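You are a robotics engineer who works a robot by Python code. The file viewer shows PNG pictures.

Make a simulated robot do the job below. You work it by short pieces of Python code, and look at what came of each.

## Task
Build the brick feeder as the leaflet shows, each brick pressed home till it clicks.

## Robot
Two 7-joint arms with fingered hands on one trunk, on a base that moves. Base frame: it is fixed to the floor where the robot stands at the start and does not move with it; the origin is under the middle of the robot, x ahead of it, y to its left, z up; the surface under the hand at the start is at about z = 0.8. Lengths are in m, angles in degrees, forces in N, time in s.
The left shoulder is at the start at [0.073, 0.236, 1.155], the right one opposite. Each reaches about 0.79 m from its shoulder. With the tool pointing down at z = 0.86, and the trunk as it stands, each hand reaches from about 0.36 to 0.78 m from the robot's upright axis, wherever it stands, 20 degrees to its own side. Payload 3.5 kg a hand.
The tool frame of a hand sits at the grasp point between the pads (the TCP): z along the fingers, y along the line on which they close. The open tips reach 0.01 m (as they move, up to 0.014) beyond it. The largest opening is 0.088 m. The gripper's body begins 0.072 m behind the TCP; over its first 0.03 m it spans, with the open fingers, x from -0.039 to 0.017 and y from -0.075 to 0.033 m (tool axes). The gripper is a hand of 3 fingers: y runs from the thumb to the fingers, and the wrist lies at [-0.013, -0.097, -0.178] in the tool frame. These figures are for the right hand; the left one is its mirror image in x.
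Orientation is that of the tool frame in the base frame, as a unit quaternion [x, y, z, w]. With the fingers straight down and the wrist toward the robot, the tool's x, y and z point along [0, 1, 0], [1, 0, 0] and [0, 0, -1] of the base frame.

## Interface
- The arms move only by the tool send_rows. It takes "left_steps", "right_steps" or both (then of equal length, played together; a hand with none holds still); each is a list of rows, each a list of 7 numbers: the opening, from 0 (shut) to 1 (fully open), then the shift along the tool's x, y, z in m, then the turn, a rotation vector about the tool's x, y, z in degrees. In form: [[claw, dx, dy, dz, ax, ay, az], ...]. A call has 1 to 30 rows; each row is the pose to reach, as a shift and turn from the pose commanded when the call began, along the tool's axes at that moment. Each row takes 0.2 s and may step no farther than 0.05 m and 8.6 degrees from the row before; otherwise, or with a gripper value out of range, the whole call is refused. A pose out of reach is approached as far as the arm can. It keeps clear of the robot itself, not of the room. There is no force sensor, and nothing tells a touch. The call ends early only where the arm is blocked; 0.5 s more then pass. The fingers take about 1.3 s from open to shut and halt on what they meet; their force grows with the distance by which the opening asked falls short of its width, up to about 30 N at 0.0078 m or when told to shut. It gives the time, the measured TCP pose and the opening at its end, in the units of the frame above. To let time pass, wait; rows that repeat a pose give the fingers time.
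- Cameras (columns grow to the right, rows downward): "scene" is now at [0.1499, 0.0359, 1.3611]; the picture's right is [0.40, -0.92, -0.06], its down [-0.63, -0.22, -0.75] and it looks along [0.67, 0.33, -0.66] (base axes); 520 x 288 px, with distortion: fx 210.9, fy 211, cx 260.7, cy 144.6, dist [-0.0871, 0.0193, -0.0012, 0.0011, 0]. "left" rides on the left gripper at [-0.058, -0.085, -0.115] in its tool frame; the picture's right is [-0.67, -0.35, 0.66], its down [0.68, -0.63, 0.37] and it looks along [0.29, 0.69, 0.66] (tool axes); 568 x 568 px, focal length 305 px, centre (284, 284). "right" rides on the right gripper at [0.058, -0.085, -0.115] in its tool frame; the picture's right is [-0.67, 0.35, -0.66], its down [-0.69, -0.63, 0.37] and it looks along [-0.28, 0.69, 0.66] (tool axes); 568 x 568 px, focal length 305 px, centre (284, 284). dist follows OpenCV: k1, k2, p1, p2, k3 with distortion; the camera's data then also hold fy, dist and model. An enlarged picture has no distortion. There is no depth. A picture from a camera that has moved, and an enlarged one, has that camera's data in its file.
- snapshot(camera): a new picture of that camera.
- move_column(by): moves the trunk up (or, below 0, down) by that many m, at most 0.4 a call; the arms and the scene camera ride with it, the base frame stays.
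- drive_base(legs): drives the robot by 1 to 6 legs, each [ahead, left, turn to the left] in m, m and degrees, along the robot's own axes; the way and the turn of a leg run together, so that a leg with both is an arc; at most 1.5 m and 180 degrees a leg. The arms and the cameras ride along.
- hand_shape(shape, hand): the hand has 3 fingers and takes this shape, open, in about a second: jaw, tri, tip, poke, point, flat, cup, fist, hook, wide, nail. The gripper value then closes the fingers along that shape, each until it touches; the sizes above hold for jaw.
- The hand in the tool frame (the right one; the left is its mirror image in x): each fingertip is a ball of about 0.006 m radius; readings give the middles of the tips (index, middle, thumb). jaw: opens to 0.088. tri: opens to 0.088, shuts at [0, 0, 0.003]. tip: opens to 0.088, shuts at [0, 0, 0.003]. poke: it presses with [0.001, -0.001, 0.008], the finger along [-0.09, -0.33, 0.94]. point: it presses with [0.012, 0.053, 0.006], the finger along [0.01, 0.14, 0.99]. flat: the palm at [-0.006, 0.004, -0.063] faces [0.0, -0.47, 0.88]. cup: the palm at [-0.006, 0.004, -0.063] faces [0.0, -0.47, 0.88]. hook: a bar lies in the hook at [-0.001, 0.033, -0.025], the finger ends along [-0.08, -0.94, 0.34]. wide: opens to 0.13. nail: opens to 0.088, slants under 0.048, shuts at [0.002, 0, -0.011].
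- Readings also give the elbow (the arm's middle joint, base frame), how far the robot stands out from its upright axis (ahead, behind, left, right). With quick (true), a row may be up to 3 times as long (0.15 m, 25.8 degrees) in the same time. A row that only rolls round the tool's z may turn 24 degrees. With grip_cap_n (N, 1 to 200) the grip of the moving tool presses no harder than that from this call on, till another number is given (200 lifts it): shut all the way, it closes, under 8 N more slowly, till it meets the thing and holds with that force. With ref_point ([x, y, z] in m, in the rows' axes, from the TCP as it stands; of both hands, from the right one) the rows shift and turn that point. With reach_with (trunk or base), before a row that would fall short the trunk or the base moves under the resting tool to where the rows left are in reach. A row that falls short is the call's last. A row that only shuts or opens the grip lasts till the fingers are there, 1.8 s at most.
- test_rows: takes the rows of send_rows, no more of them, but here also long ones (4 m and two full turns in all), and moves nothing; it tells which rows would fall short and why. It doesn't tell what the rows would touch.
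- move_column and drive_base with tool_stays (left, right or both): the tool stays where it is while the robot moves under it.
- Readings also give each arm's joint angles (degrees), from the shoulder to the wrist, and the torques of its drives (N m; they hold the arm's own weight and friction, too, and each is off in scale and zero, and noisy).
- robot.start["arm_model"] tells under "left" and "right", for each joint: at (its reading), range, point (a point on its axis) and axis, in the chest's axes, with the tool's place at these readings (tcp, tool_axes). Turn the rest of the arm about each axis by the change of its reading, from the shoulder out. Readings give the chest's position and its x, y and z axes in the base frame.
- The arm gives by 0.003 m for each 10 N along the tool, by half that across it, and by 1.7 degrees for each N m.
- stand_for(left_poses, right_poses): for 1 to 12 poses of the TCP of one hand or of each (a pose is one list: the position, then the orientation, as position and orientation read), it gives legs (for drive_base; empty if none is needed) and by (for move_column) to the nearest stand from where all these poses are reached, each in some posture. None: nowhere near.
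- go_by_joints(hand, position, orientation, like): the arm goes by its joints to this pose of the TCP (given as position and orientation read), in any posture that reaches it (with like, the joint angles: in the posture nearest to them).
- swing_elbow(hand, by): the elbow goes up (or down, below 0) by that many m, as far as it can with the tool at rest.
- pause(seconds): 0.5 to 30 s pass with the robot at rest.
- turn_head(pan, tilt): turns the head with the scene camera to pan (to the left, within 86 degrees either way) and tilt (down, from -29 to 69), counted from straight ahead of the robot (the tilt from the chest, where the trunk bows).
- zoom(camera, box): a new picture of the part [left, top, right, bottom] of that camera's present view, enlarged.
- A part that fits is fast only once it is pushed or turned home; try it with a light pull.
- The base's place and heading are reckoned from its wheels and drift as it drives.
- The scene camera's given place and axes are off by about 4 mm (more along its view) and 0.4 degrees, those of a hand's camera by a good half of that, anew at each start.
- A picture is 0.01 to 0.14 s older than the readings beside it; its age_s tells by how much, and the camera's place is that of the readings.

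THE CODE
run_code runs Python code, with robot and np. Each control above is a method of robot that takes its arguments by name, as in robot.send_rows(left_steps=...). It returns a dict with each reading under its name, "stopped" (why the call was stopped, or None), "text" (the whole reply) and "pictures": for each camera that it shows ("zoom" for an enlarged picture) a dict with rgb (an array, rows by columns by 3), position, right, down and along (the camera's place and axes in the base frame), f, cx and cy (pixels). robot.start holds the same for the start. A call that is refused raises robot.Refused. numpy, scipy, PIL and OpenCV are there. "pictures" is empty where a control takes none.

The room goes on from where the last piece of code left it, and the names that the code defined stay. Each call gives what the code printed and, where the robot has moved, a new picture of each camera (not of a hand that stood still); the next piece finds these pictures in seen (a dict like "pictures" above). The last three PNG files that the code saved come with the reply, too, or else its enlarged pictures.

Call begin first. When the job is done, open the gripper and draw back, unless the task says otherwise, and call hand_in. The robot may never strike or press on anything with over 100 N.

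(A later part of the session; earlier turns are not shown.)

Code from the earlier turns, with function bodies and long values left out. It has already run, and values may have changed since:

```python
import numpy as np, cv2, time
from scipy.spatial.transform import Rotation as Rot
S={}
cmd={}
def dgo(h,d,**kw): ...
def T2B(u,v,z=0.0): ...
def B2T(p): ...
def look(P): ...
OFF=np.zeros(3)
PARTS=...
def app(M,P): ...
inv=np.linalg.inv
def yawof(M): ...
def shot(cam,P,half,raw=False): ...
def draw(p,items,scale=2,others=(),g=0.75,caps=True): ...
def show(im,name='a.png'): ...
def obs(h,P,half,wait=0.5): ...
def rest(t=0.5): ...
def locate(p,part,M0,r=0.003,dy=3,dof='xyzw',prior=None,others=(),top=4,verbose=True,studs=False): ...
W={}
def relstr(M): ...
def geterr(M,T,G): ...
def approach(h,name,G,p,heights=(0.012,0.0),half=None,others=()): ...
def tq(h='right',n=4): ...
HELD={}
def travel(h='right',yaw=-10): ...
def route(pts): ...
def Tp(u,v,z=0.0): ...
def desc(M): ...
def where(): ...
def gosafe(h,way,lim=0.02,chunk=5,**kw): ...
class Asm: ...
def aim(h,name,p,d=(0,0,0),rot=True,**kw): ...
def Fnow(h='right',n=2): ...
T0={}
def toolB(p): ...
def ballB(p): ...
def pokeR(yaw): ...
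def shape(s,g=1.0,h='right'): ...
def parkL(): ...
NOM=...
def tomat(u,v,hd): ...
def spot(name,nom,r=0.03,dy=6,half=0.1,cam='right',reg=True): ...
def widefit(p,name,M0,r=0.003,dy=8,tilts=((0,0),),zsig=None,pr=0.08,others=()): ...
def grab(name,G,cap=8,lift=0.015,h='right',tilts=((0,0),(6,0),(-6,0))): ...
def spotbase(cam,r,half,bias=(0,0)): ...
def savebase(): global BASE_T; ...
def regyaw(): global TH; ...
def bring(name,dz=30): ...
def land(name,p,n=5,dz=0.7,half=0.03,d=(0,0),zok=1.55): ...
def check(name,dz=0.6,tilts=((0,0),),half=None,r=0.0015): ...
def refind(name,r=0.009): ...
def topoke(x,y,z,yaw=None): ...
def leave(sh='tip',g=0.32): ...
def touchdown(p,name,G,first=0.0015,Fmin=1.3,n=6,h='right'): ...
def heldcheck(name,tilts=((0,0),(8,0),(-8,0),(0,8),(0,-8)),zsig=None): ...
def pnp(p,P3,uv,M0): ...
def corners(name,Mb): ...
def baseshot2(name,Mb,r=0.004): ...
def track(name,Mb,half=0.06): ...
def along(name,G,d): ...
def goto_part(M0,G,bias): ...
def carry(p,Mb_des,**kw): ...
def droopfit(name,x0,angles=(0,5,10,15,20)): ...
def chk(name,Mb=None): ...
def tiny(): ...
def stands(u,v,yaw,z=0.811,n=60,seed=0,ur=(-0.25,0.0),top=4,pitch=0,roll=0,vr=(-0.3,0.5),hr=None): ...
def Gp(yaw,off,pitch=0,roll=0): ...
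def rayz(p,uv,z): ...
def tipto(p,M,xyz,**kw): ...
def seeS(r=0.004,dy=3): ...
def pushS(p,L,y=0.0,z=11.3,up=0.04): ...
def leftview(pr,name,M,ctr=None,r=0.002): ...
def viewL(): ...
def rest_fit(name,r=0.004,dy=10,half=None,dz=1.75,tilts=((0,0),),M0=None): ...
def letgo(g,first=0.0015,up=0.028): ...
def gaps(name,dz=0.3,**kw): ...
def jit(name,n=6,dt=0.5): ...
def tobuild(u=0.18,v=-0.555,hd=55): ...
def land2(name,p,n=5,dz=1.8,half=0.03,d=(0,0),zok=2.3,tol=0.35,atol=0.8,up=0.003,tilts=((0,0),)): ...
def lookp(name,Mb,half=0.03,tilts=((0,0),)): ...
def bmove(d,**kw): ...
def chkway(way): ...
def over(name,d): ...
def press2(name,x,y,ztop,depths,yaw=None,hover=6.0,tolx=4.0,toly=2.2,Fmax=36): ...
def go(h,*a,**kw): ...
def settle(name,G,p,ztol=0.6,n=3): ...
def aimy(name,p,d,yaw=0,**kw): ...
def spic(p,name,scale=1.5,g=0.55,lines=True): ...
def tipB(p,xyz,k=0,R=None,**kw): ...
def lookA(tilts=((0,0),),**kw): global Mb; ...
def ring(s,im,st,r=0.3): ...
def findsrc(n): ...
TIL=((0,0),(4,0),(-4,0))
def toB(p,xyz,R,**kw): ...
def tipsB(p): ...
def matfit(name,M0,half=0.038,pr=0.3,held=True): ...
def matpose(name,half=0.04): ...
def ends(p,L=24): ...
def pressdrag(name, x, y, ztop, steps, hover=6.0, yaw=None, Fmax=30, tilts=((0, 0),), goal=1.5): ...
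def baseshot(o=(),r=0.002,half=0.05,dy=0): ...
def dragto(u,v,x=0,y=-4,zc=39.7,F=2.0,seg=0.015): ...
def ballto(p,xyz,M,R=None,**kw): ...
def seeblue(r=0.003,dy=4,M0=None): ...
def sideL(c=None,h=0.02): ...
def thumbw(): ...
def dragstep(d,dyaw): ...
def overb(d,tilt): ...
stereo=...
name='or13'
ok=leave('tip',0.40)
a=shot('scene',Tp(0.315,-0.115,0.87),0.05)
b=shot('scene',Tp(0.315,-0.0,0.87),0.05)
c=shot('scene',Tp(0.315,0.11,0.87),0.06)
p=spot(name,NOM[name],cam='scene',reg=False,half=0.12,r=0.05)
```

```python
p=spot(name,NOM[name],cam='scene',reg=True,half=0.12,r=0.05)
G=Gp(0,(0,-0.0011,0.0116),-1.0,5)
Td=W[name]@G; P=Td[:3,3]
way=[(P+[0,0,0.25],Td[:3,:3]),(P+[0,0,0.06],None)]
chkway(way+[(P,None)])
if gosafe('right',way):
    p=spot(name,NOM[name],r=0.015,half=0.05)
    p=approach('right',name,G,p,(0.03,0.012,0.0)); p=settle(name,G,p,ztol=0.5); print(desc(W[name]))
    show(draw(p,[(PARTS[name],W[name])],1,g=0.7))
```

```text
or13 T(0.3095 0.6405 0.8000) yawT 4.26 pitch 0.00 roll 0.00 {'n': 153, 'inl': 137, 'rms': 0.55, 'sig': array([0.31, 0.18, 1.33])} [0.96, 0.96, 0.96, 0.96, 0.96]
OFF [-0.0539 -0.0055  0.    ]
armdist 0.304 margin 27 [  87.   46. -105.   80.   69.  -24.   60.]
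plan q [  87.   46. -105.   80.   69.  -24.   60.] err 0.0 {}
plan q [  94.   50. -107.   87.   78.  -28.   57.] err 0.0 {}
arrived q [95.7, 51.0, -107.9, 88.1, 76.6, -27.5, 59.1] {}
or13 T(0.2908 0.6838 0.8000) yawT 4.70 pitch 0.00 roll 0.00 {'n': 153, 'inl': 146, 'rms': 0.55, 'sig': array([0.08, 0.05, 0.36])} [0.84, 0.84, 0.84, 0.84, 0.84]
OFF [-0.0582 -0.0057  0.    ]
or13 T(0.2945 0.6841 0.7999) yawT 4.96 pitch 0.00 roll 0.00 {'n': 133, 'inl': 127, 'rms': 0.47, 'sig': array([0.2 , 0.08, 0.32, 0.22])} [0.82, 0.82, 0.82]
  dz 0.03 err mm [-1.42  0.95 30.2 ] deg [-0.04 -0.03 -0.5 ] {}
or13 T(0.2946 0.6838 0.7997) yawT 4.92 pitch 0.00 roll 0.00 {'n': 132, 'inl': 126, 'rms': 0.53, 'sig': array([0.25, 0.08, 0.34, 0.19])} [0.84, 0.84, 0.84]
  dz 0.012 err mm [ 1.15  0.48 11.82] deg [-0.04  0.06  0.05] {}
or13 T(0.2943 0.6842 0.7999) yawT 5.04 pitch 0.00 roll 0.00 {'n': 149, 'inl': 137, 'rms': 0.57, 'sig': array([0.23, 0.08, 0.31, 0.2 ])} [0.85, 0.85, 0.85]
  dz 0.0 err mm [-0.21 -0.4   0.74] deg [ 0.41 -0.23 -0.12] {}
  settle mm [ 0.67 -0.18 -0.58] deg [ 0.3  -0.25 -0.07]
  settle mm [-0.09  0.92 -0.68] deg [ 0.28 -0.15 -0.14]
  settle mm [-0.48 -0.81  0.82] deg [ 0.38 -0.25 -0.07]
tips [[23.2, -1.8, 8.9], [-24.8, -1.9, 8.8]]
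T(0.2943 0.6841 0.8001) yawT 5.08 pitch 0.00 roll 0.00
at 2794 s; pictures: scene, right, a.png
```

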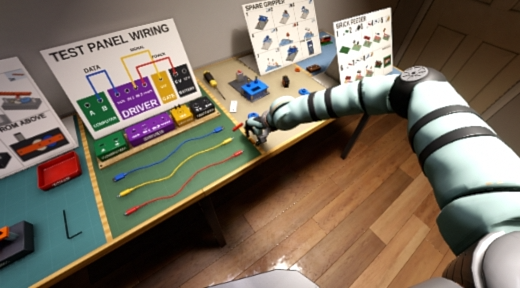

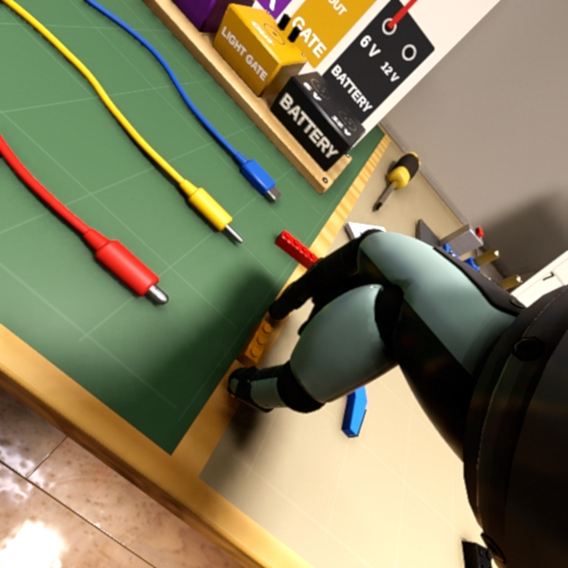

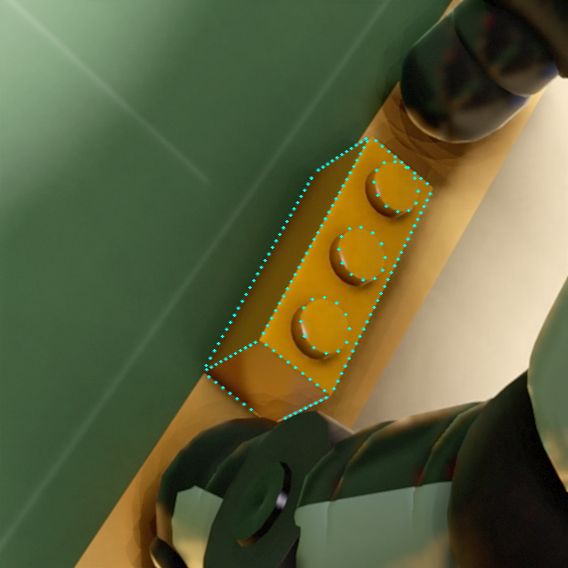

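```python
G=Gp(0,(0,-0.0012,0.0106),-1.0,5)
e=geterr(W[name],p['tool'],G); c=cmd['right'][0]+W[name][:3,:3]@(-e[:3,3])*0.6
go('right',way=[(c+[0,0,0.003],None),(c+[0,0,0.003],None),(c,None)])
p=obs('right',W[name][:3,3],0.025); W[name]=locate(p,PARTS[name],W[name],r=0.002,dy=1.5,top=3,verbose=False)
tp=app(inv(W[name])@p['tool'],p['tips'][[0,2]])*1000; print(relstr(geterr(W[name],p['tool'],G)),np.round(tp,1).tolist())
if -1.75<tp[:,1].mean()<-0.3 and 6.5<tp[:,2].mean()<8.6:
    p,s=grab(name,G,cap=6.5,lift=0.012); im=jit(name,4,2.0); show(im)
```

```text
mm [ 0.01 -0.6   0.66] deg [ 0.34 -0.22 -0.08] [[23.7, -1.7, 7.8], [-24.3, -1.8, 7.6]]
closed w 0.0201 sc 0.87 mm [ 1.03  0.12 -0.68] deg [-0.72 -0.18 -0.3 ] tips in part [[13.6, -0.9, 8.3], [-17.7, -1.6, 8.4]]
lifted w 0.0201 sc 0.88 mm [ 1.    0.07 -0.68] deg [-0.92 -0.13 -0.45]
0.87 mm [ 0.99  0.05 -0.68] deg [-0.96 -0.1  -0.4 ] 0.0201 [[0.2, 14.5, 3.2], [-0.3, -16.8, 2.6]]
0.87 mm [ 0.88 -0.08 -0.67] deg [-1.08 -0.49  0.29] 0.0201 [[0.2, 14.5, 3.2], [-0.3, -16.8, 2.6]]
0.86 mm [ 0.89 -0.08 -0.67] deg [-1.05 -0.57  0.3 ] 0.0201 [[0.2, 14.5, 3.2], [-0.3, -16.8, 2.6]]
0.86 mm [ 0.87 -0.08 -0.67] deg [-1.07 -0.61  0.32] 0.0201 [[0.2, 14.5, 3.2], [-0.3, -16.8, 2.6]]
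at 2807 s; pictures: scene, right, a.png
```

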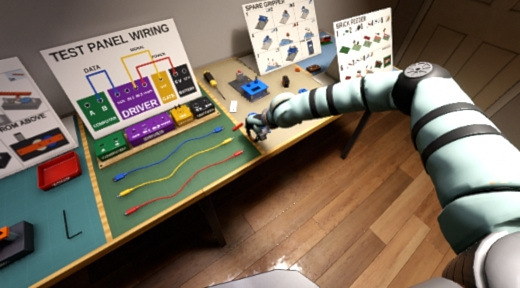

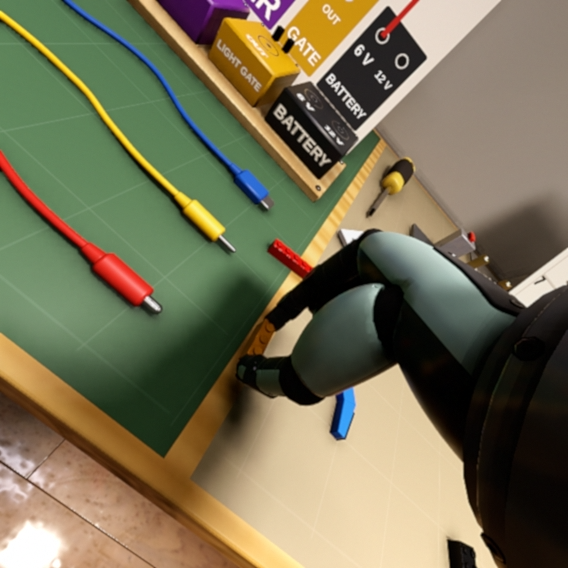

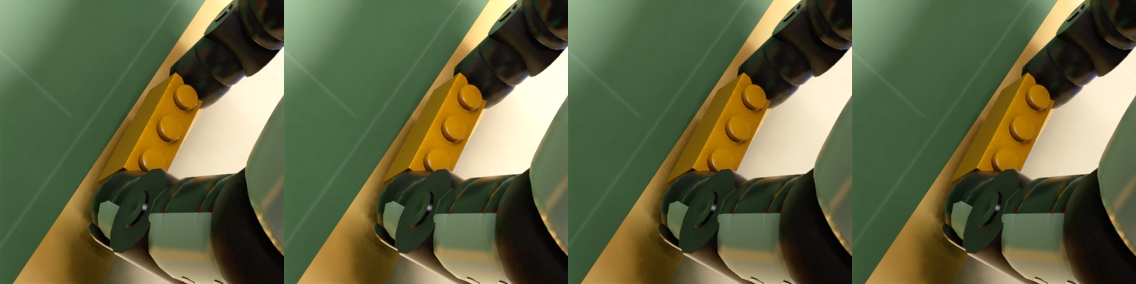

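```python
P=cmd['right'][0].copy()
ok=gosafe('right',[(P+[0,0,0.05],None),(P+[0,0,0.25],None)]) and travel()
print(ok,S['right_grip_width'])
if ok and S['right_grip_width']>0.017:
    p=tobuild(); regyaw(); print(S['right_grip_width'],desc(W['base']))
    P,R=over(name,(2,0,30)); chkway([(Tp(0.63,-0.2,1.11),R),(P+T2B(-0.02,-0.03,0.09),R),(P,None),(P-[0,0,0.03],None)])
```

```text
plan q [ 114.   61. -101.   92.  113.  -48.   42.] err 0.0 {}
arrived q [115.3, 61.6, -102.9, 92.8, 112.8, -46.5, 42.5] {}
plan q [ 149.   61. -118.  117.  116.  -75.  110.] err 0.0 {}
True 0.0201
base T [-0.2636  1.0105] 0.4 None
base T [-0.2198  0.6985] 0.4 None
base T [-0.199  -0.5804] 57.9 None
asm T(0.7054 -0.0828 0.8000) yawT -95.83 pitch 0.00 roll 0.00 {'n': 2254, 'inl': 1803, 'rms': 0.71, 'sig': array([0.18, 0.17, 0.35])} [0.9, 0.9, 0.9, 0.9]
OFF [-0.0691  0.0256  0.    ] (array([-0.1299, -0.606 ]), np.float64(57.9))
base T [ 0.1126 -0.5256] 54.3 None
asm T(0.7118 -0.1190 0.8000) yawT -95.59 pitch 0.00 roll 0.00 {'n': 2628, 'inl': 2296, 'rms': 0.69, 'sig': array([0.04, 0.05, 0.08])} [0.88, 0.88, 0.88, 0.88]
OFF [-0.0657  0.0307  0.    ] (array([ 0.1782, -0.5563]), np.float64(54.3))
TH 2.51 (array([ 0.1837, -0.5629]), np.float64(55.0))
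0.0188 T(0.7084 -0.1241 0.8000) yawT -94.87 pitch 0.00 roll 0.00
armdist 0.291 margin 9 [ 107.   25. -138.   69.  105.  -62.  151.]
plan q [ 107.   25. -138.   69.  105.  -62.  151.] err 0.0 {'BF': (0.095, 'wrist'), 'wall': (0.074, 'palm'), 'SG': (0.105, 'cam')}
at 2833 s; pictures: scene, right, left, 5458_zoom.png, 5465_zoom.png
```

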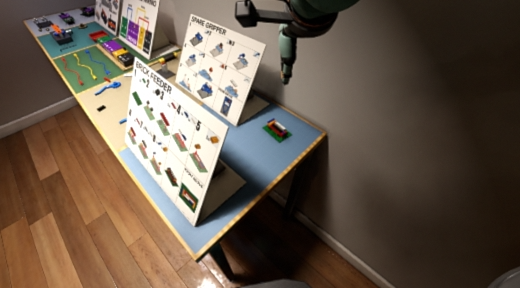

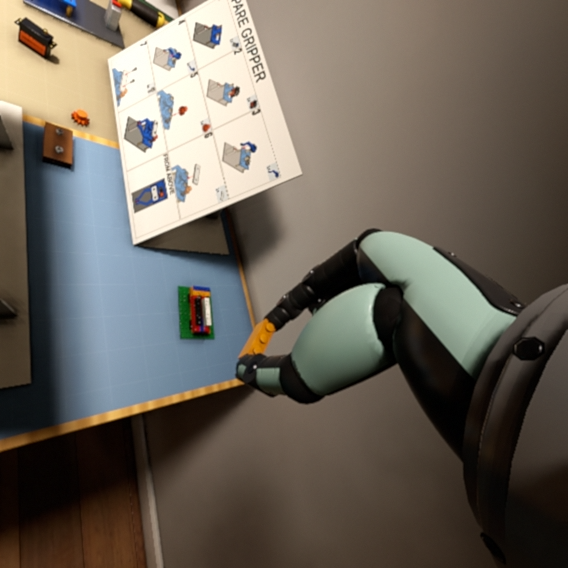

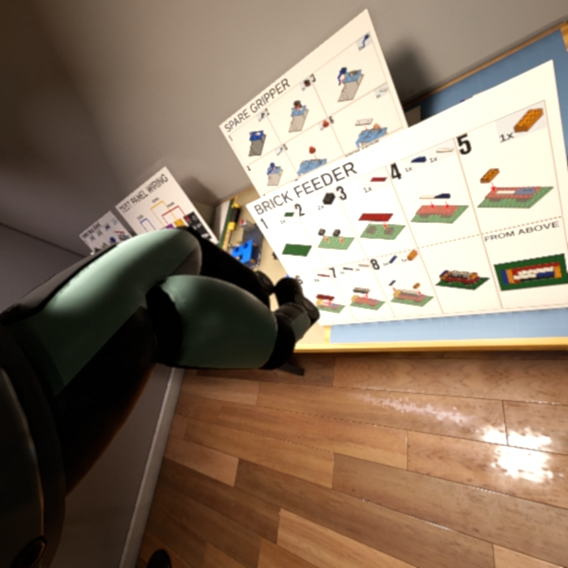

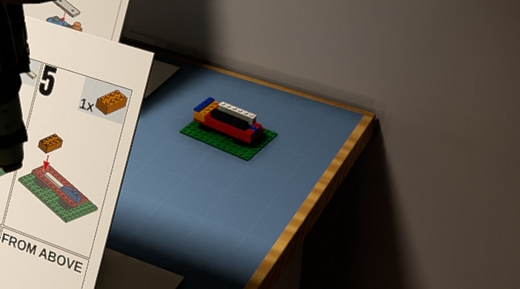

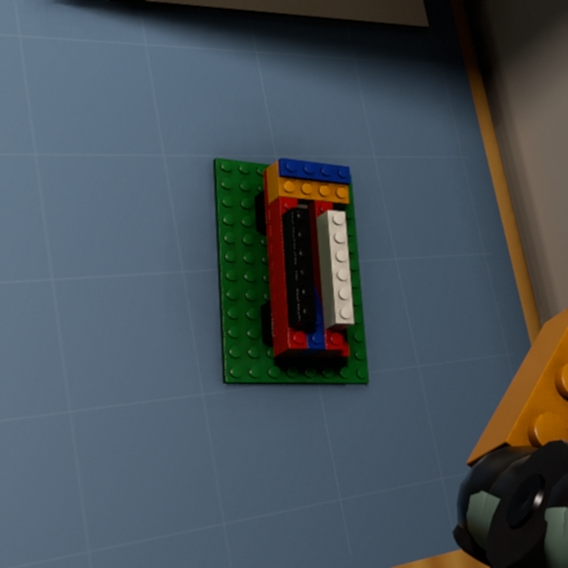

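```python
H0=HELD['right'].copy(); p,s=heldcheck(name); print(relstr(inv(H0)@HELD['right']),np.round(app(inv(HELD['right']),p['tips'][[0,2]])*1000,1).tolist()); i1=draw(p,[(PARTS[name],W[name])],1,g=0.7)
P,R=over(name,(3,0,22))
Rm=cmd['right'][1]@Rot.from_rotvec(0.6*Rot.from_matrix(cmd['right'][1].T@R).as_rotvec()).as_matrix()
way=[(Tp(0.63,-0.19,1.10),Rm),(P+T2B(-0.02,-0.01,0.09),R),(P,None)]
chkway(way); show(i1)
```

```text
held sc 0.88 T(0.5463 -0.2514 1.1486) yawT 45.57 pitch 0.21 roll -4.81 w 0.0188
mm [ 0.15 -0.05 -0.  ] deg [ 0.94 -0.35  0.58] [[13.5, -0.8, 8.2], [-17.6, -0.8, 8.6]]
armdist 0.294 margin 11 [ 109.   27. -136.   70.  108.  -65.  149.]
plan q [ 109.   27. -136.   70.  108.  -65.  149.] err 0.0 {'BF': (0.094, 'wrist'), 'wall': (0.073, 'palm'), 'SG': (0.109, 'cam')}
at 2833 s; pictures: scene, a.png
```

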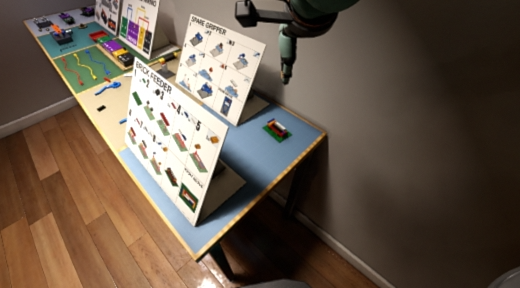

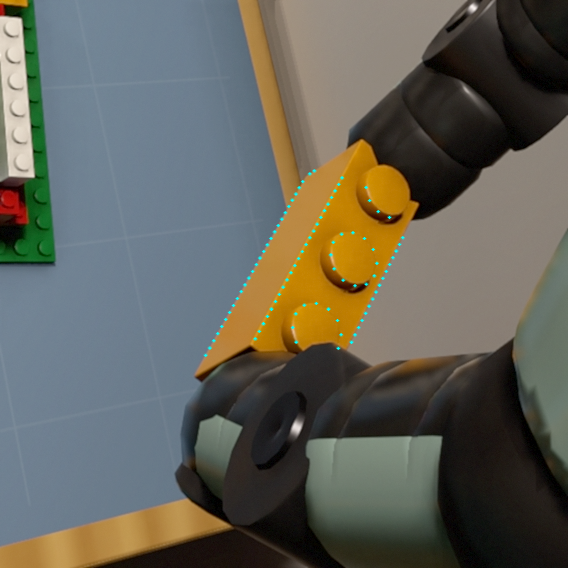

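```python
ok=gosafe('right',way); print(ok)
if ok:
    viewL(); p,s=heldcheck(name,tilts=TIL); refind(name); print(desc(W['base']))
    p=stereo(name,half=0.028,tilts=((0,0),(0,4),(0,-4))); print(tipsB(p)); show(spic(p,name,g=0.65))
```

```text
plan q [ 109.   27. -136.   70.  108.  -65.  149.] err 0.0 {'BF': (0.094, 'wrist'), 'wall': (0.073, 'palm'), 'SG': (0.109, 'cam')}
arrived q [106.2, 30.8, -128.1, 72.3, 102.3, -71.8, 151.8] {'BF': (0.093, 'wrist'), 'wall': (0.075, 'palm'), 'SG': (0.113, 'cam')}
True
ikerr 0.000 leaf 0.074 table 0.060 arm 0.043 trunk -0.001 margin 10 [  97.   16. -104.  112.   67. -109.  144.]
left arrived [93.4, 17.0, -101.1, 112.4, 66.6, -112.4, 143.1] [0.075 0.062 0.076]
held sc 0.91 T(0.7017 -0.1634 0.8463) yawT -4.26 pitch 0.47 roll -0.26 w 0.0194
T(0.7095 -0.1243 0.8002) yawT -94.84 pitch 0.00 roll 0.00
or13 stereo [ 3.17 -1.78 21.98] [-1.1 -0.9  0.7] sc [0.9  0.98] lb 0.87 | tool [40.7 -5.8 57.4] cmd-tool [-0.5  0.7  1.3] base (0.7097 -0.1243 -94.9 w 0.0194
[[40.3, 8.7, 54.3], [40.6, -22.0, 55.0]]
at 2852 s; pictures: scene, right, left, a.png
```

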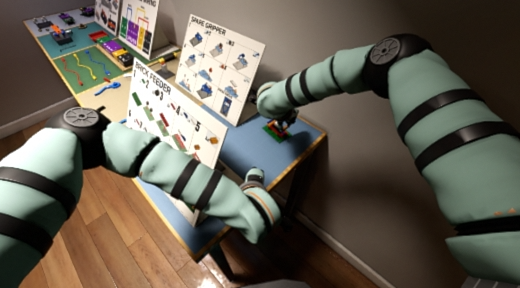

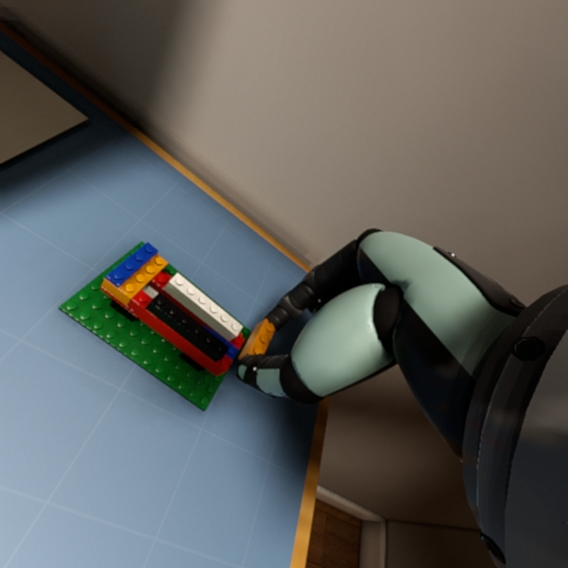

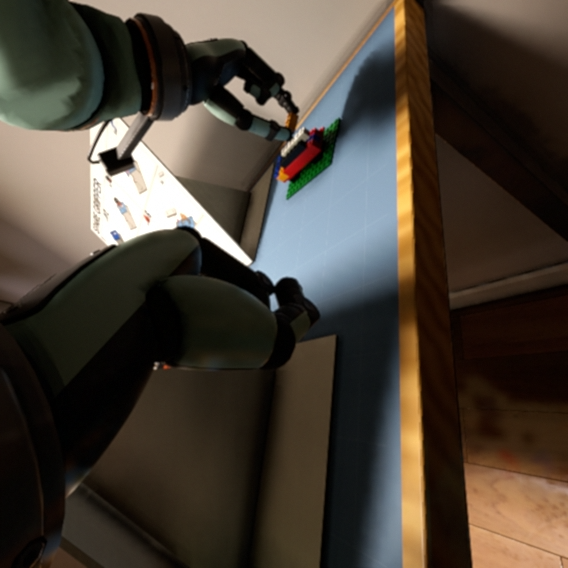

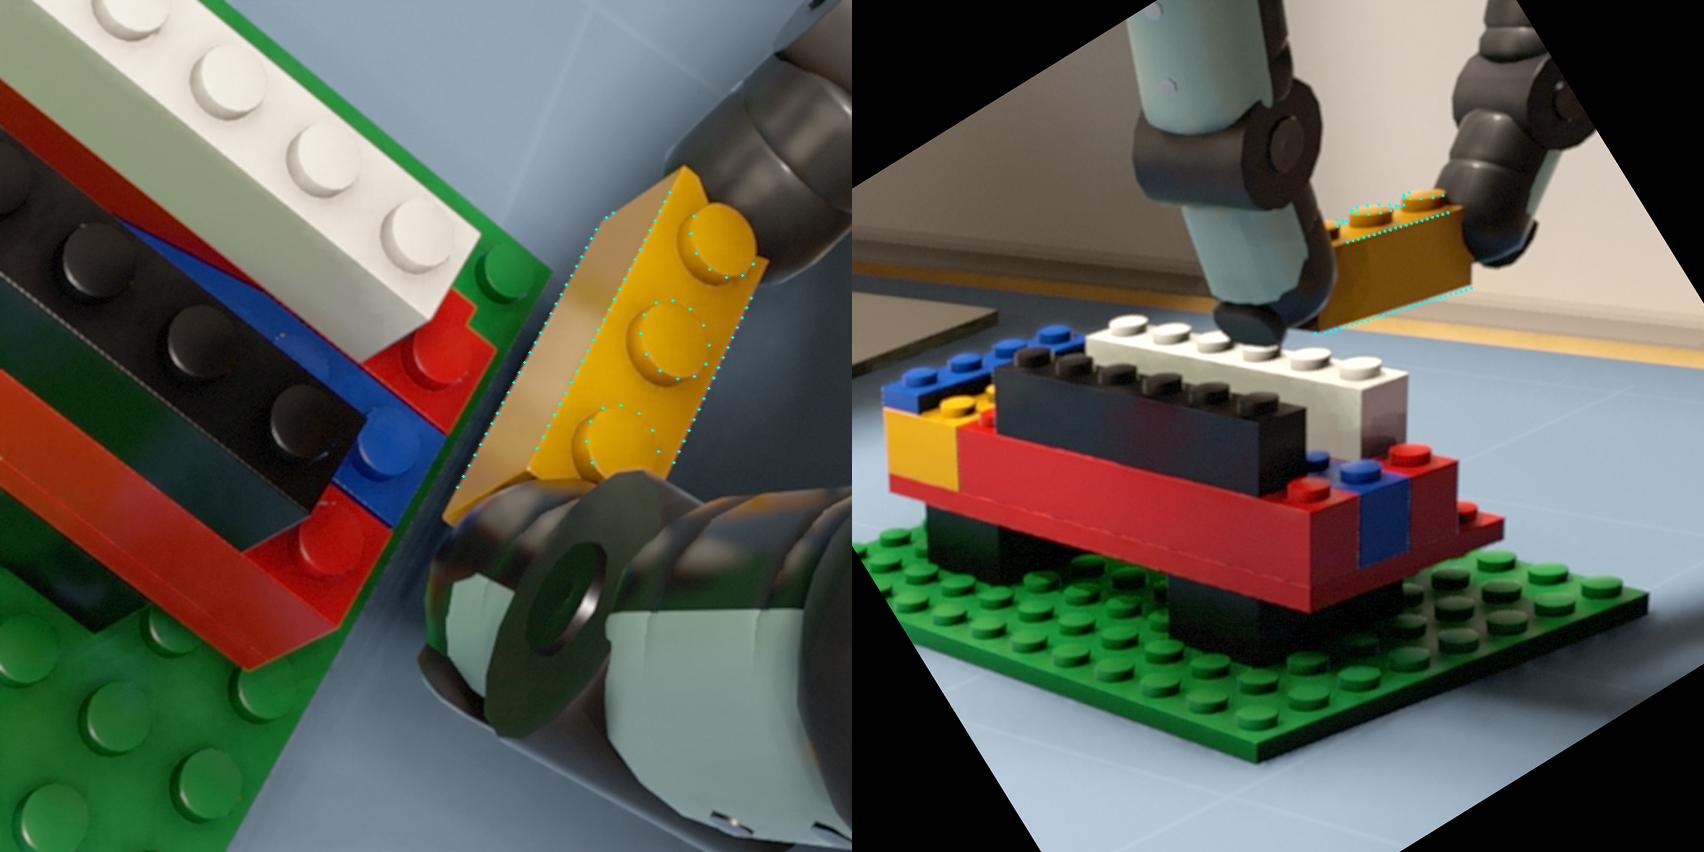

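```python
aim('right',name,p,(1.6,0,13)); p=stereo(name,half=0.03)
aim('right',name,p,(1.5,0,7)); p=stereo(name,half=0.03); T0['right']=tq()
aim('right',name,p,(1.0,0,3.8)); p=stereo(name,half=0.03); print(tipsB(p),Fnow(n=2)); show(spic(p,name,g=0.65))
```

```text
or13 stereo [ 1.3  -0.32 13.11] [0.  0.2 0. ] sc [0.92 0.95] lb 0.83 | tool [39.1 -4.4 48.3] cmd-tool [-0.1  1.3  1.1] base (0.7094 -0.1251 -94.9 w 0.0194
or13 stereo [1.17 0.06 7.5 ] [0.5 0.2 0.2] sc [0.91 0.95] lb 0.83 | tool [38.9 -4.1 42.8] cmd-tool [0.4 0.5 0.2] base (0.7090 -0.1248 -95.0 w 0.0194
or13 stereo [1.6  0.29 4.49] [-0.9 -0.4 -0. ] sc [0.92 0.98] lb 0.83 | tool [39.1 -4.  39.5] cmd-tool [ 0.4  1.3 -0.2] base (0.7087 -0.1251 -94.8 w 0.0207
[[38.9, 11.4, 36.4], [39.5, -20.9, 37.1]] [-0.2 -0.1  0.4]
at 2859 s; pictures: scene, right, a.png
```

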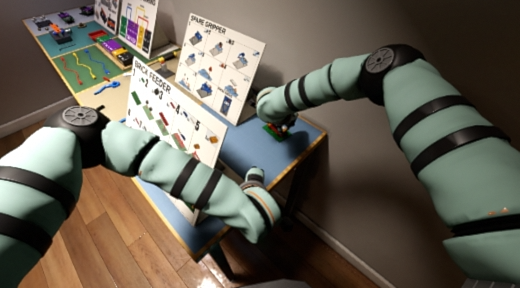

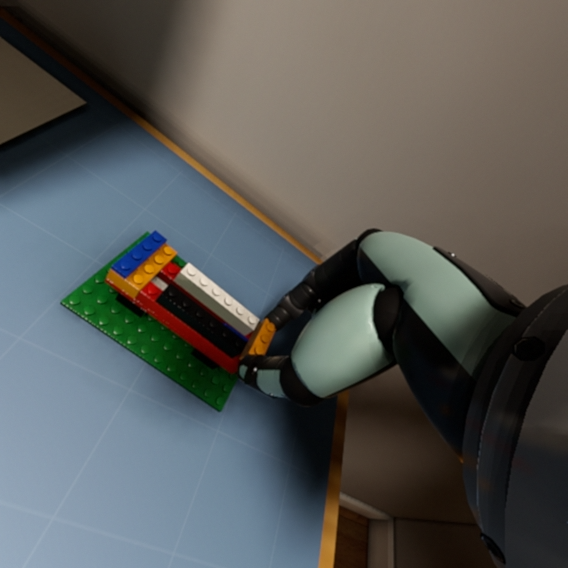

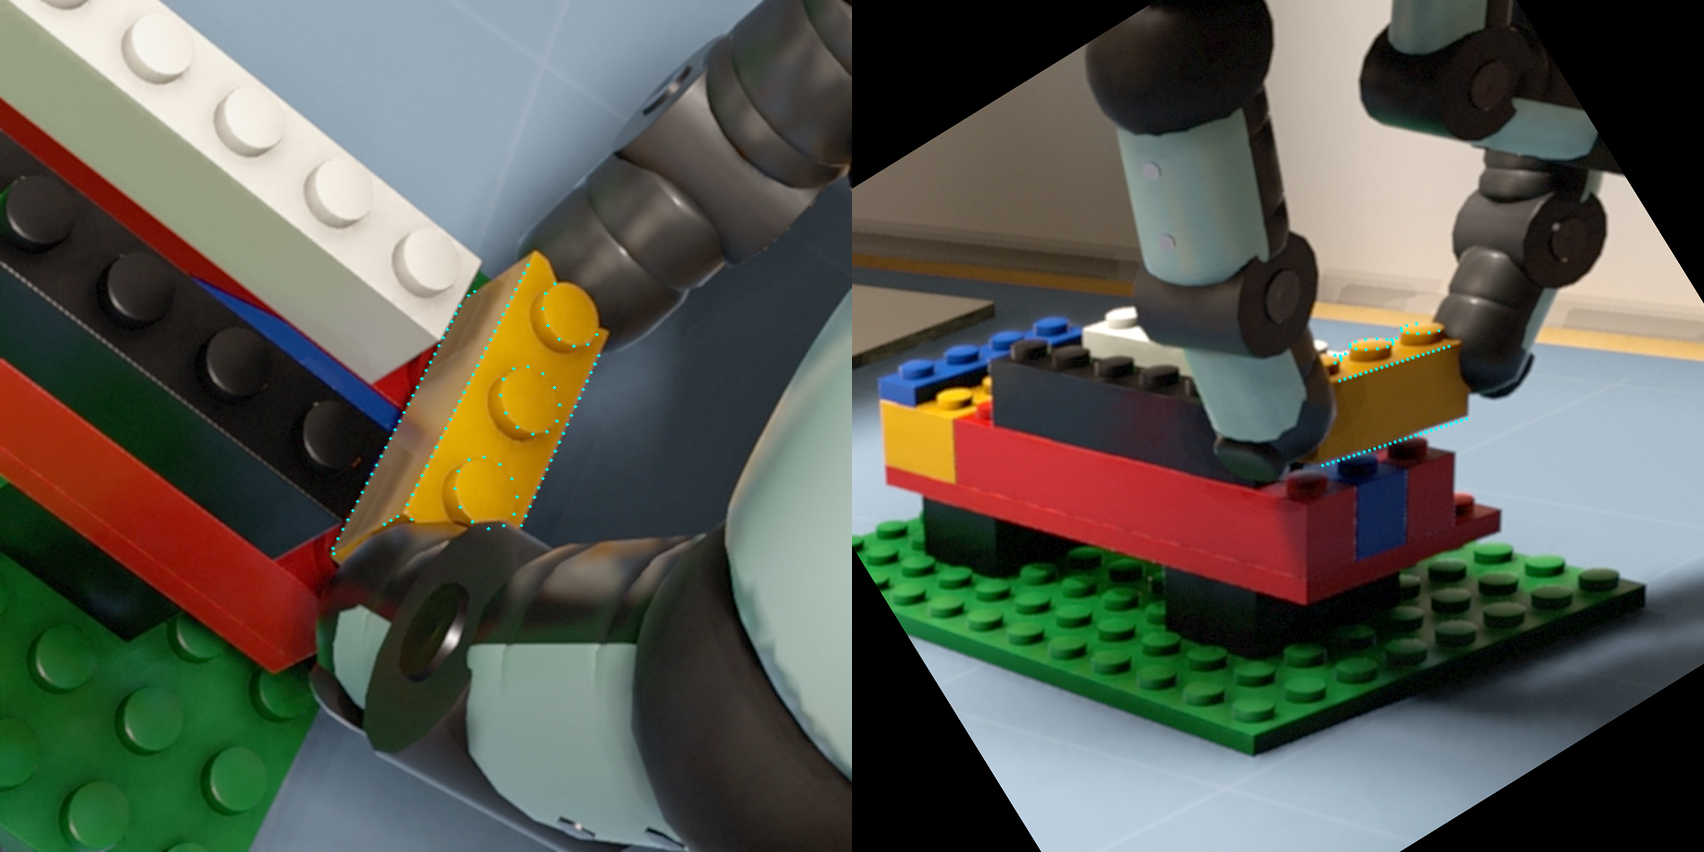

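```python
p,ok=land2(name,p,dz=1.2,zok=1.62,tol=0.4,half=0.03,up=0.002,n=4,d=(0.05,0)); print(ok,tipsB(p)); show(spic(p,name,g=0.65))
```

```text
or13 stereo [ 0.7  -0.94  1.6 ] [-0.1  0.3  0.2] sc [0.91 0.97] lb 0.81 | tool [37.9 -5.9 37.1] cmd-tool [ 1.4  1.5 -0.5] base (0.7095 -0.1250 -95.0 w 0.0207
     F [-0.1 -0.2 -0.6]
or13 stereo [0.42 0.03 1.42] [-0.4  4.5 -1.8] sc [0.89 0.96] lb 0.82 | tool [38.5 -5.1 37. ] cmd-tool [ 0.6 -0.1 -0.6] base (0.7105 -0.1224 -95.0 w 0.0209
     F [-0.3 -0.4  0. ]
or13 stereo [0.11 0.14 1.38] [-0.8  2.8  1. ] sc [0.89 0.96] lb 0.82 | tool [37.8 -4.  35.9] cmd-tool [ 0.2 -0.6 -0.1] base (0.7098 -0.1224 -95.0 w 0.0209
     F [-0.4 -0.5 -0.5]
or13 stereo [ 0.05 -0.12  0.19] [-0.2  0.7  0.1] sc [0.91 0.95] lb 0.81 | tool [38.  -4.5 35.7] cmd-tool [ 0.3  1.1 -0.5] base (0.7101 -0.1238 -95.1 w 0.0211
     F [-0.3 -0.6  0.3]
True [[37.6, 10.8, 32.7], [37.6, -20.5, 33.6]]
at 2869 s; pictures: scene, right, a.png
```

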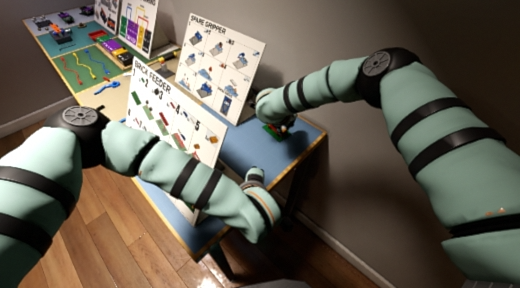

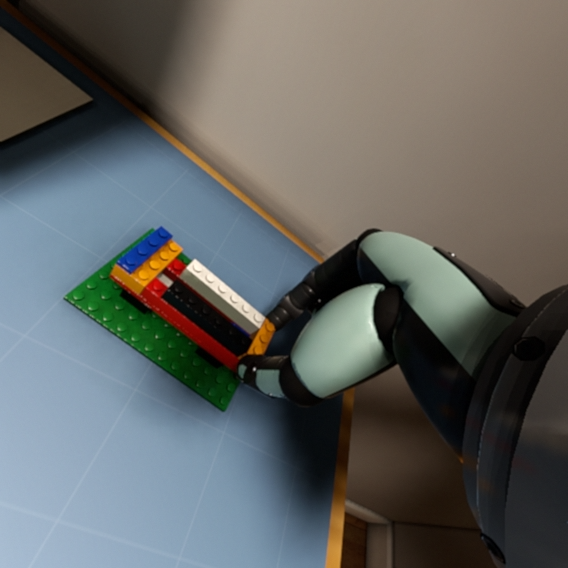

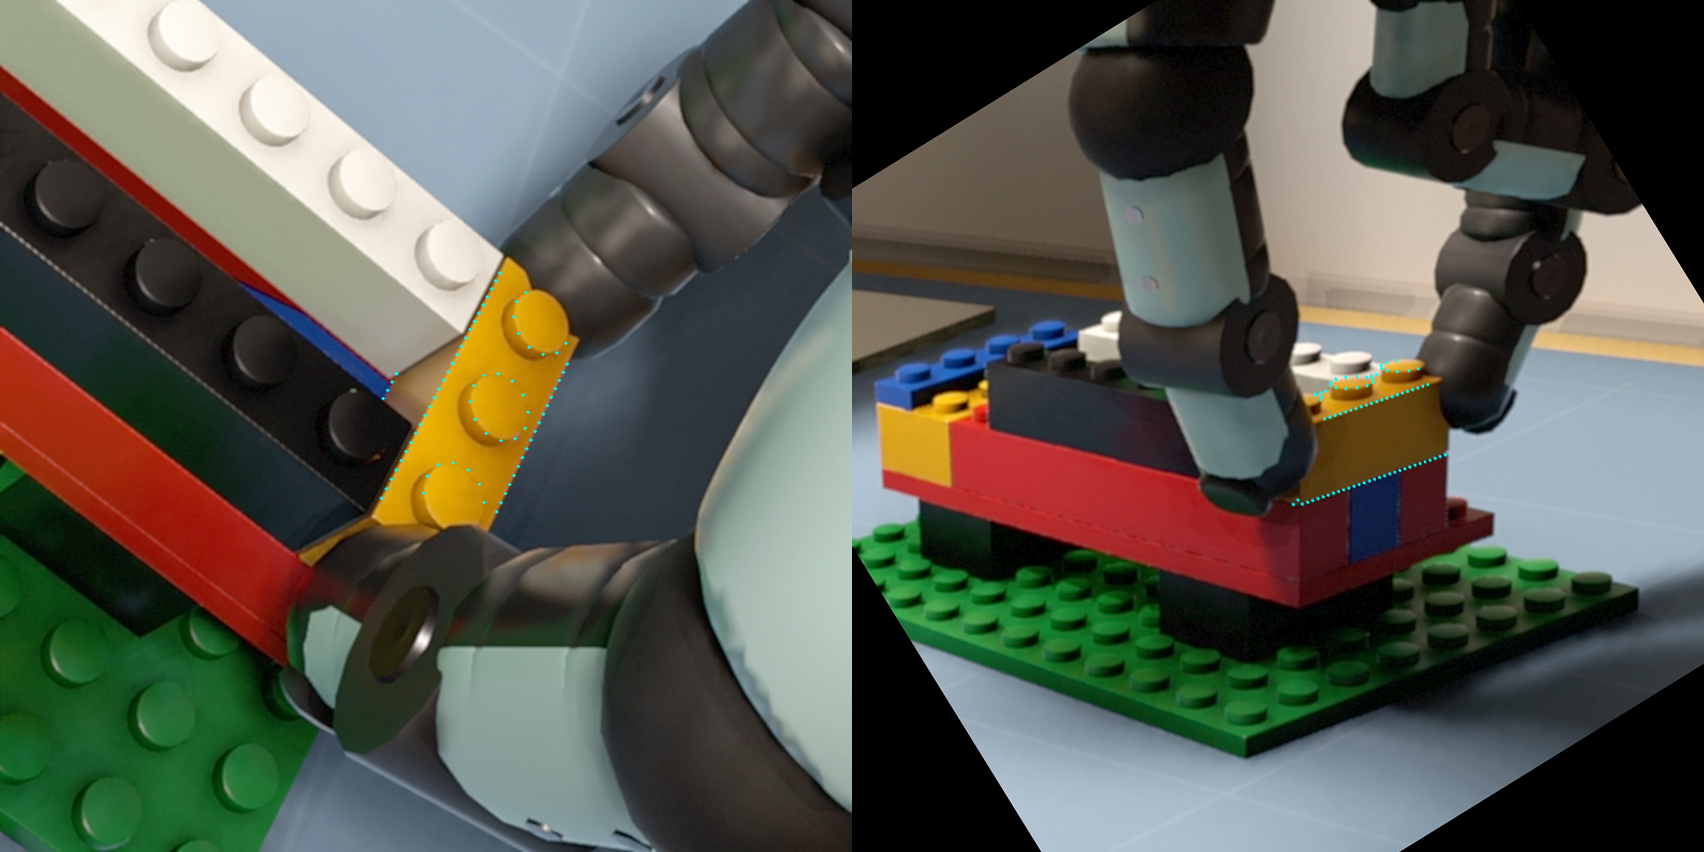

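```python
bmove((0,0,-1.5)); p=stereo(name,half=0.03); print(Fnow(n=2))
go('right',g=0.36,hold=3); rest(0.5)
p=stereo(name,M0=p['M'],held=False,half=0.03); print(tipsB(p))
dgo('right',[0,0,0.006],step=0.003); dgo('right',[0,0,0.04],step=0.01)
p=gaps(name,dz=0.2); show(spic(p,name,g=0.65,lines=False))
```

```text
or13 stereo [ 0.06 -0.01  0.17] [-0.   0.7  0.1] sc [0.9  0.97] lb 0.82 | tool [38.1 -4.4 34.7] cmd-tool [-0.1  0.5 -0.6] base (0.7106 -0.1232 -95.3 w 0.0211
[ 0.1  0.1 -2.6]
or13 stereo [-0.31  0.17  0.05] [-0.   1.3  0.6] sc [0.91 0.97] lb 0.82 | tool [38.  -3.6 32.9] cmd-tool [-0.1  1.   0.1] base (0.7098 -0.1237 -95.4 w 0.0316
[[37.8, 18.5, 29.8], [37.3, -27.0, 30.0]]
or13 stereo [-0.06  0.01  0.2 ] [-0.2  1.5  0.5] sc [0.91 0.96] lb 0.84 | tool [38.9 -3.1 78.2] cmd-tool [-0.4  1.5  1. ] base (0.7096 -0.1232 -95.4 w 0.0316
   gaps [0.1 0.1 0.3 0.3] at [[40, -16], [40, 8], [32, -16], [32, 8]]
at 2877 s; pictures: scene, right, a.png
```

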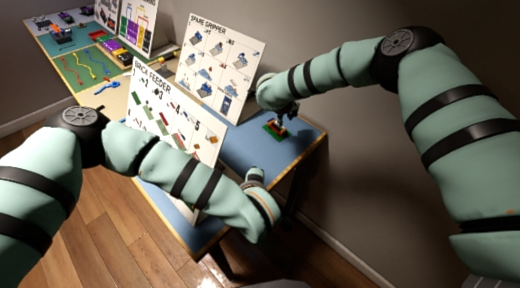

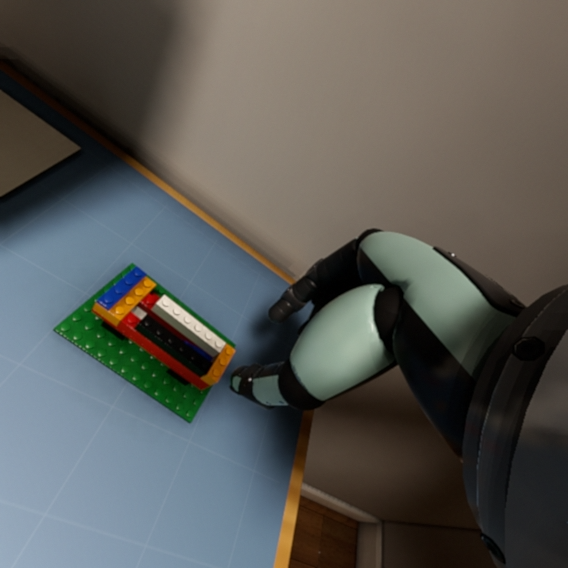

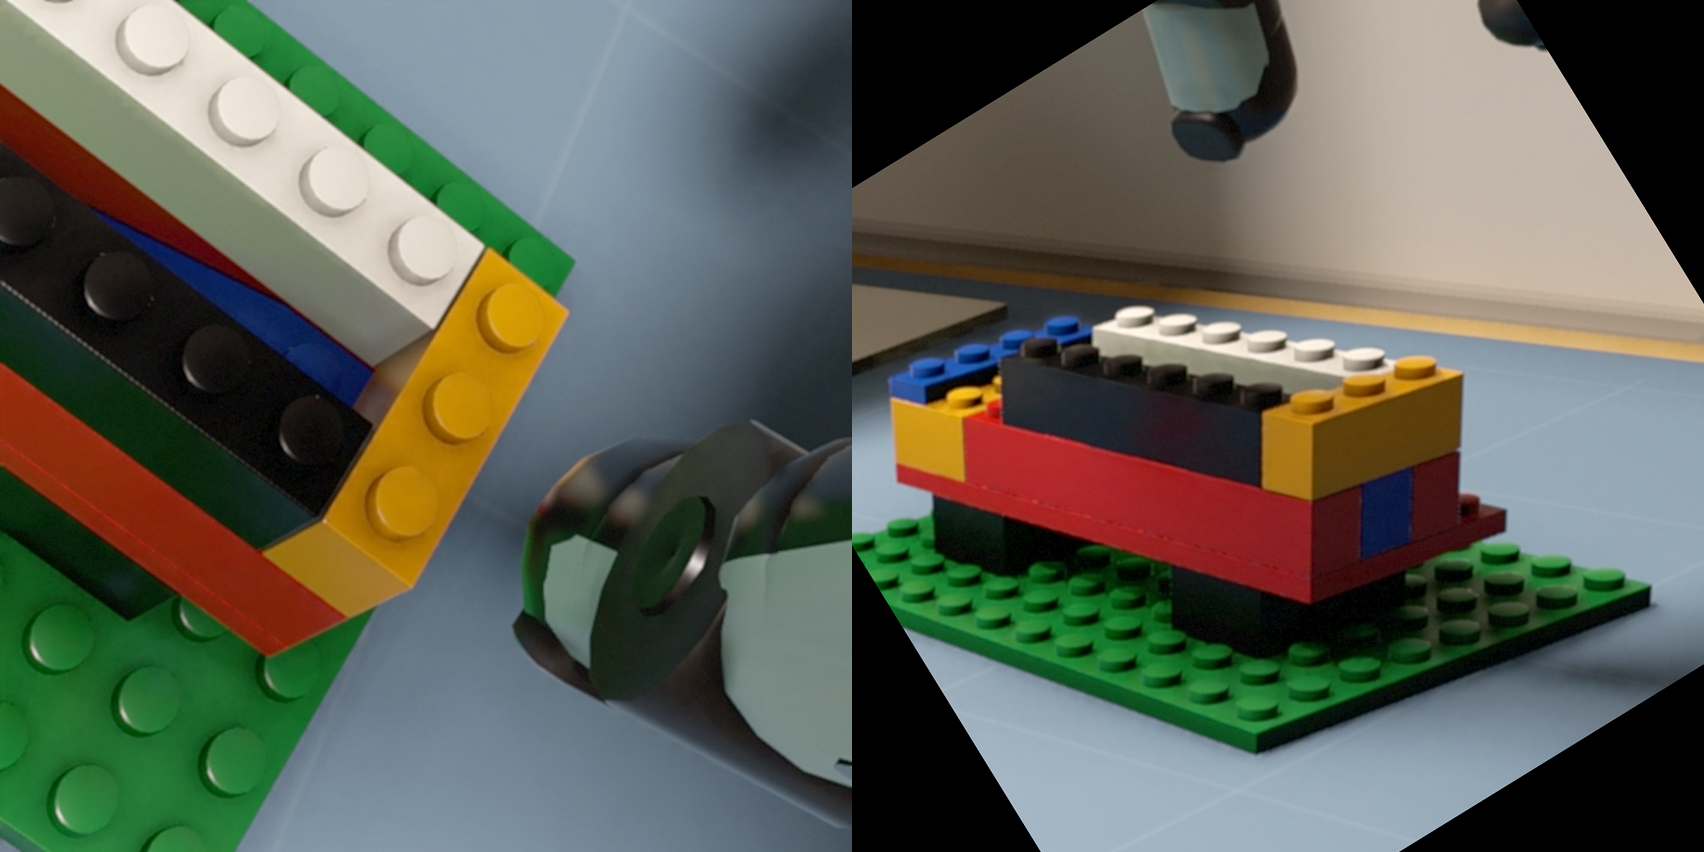

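```python
shape('poke'); R=pokeR(yawof(W['base'])+180)
way=[(app(W['base'],np.array([36,-6,72])/1000.),R)]; m=chkway(way+[(app(W['base'],np.array([36,-6,42])/1000.),None)])
if m>0.03 and gosafe('right',way):
    refind(name)
    F=press2(name,35.6,-8,36.8,(5,9,12),tolx=2.0,toly=2.5)
    F=press2(name,35.6,0,36.8,(5,9,12),tolx=2.0,toly=2.5)
    dgo('right',[0,0,0.014]); p=gaps(name,dz=0.1); show(spic(p,name,g=0.65,lines=False))
```

```text
armdist 0.07 margin 16 [  80.   58. -101.   82.  -16.   -6.  122.]
plan q [  80.   58. -101.   82.  -16.   -6.  122.] err 0.0 {'BF': (0.106, 'wrist'), 'SG': (0.131, 'palm'), 'wall': (0.042, 'wrist')}
plan q [  86.   60. -106.   85.  -13.   -7.  124.] err 0.0 {'BF': (0.106, 'wrist'), 'SG': (0.131, 'palm'), 'wall': (0.042, 'wrist')}
arrived q [84.8, 60.8, -104.3, 86.0, -5.8, -6.7, 115.5] {'BF': (0.119, 'wrist'), 'SG': (0.134, 'palm'), 'wall': (0.042, 'wrist')}
  press (35.6, -8) d 5 F [ 0.9  2.4 -6. ] ball [36.4 -7.3 40. ] nom [37.2 -8.  40.3] base (0.7113 -0.1236 sb 0.80
  press (35.6, -8) d 9 F [ 0.2 -2.7 -9.6] ball [37.1 -9.2 38.7] nom [37.9 -8.2 39. ] base (0.7118 -0.1207 sb 0.78
right at [ 0.6412 -0.0916  0.8409] err mm [-0.4  0.2  8. ] deg [ 0.42 -0.03  0.09] w 0.0 elbow [0.6592, -0.4833, 1.136]
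  press (35.6, -8) d 12 F [  1.4  -0.1 -16.3] ball [38.1 -9.4 38.7] nom [38.8 -8.5 39. ] base (0.7114 -0.1197 sb 0.80
  stop
  press (35.6, 0) d 5 F [ 0.3 -0.6 -4.5] ball [34.3 -0.8 39.7] nom [35.1  0.1 40. ] base (0.7121 -0.1207 sb 0.85
  press (35.6, 0) d 9 F [  0.8  -2.1 -10.5] ball [34.8 -0.8 39.6] nom [35.6  0.1 39.9] base (0.7126 -0.1205 sb 0.86
right at [ 0.6512 -0.0884  0.8425] err mm [ 0.4 -0.1  9.5] deg [ 0.29 -0.2   0.19] w 0.0 elbow [0.6597, -0.4811, 1.1312]
  press (35.6, 0) d 12 F [  0.9   0.7 -18. ] ball [34.7 -0.9 39.4] nom [35.4  0.  39.7] base (0.7133 -0.1200 sb 0.85
or13 stereo [-0.51  0.24 -0.28] [-0.   1.1 -0.2] sc [0.95 0.97] lb 0.86 | tool [34.2  2.2 64.2] cmd-tool [-0.4  1.   0.6] base (0.7120 -0.1223 -95.1 w 0.0
   gaps [-0.4 -0.4 -0.2 -0.2] at [[39, -16], [39, 8], [32, -16], [32, 8]]
at 2905 s; pictures: scene, right, a.png
```

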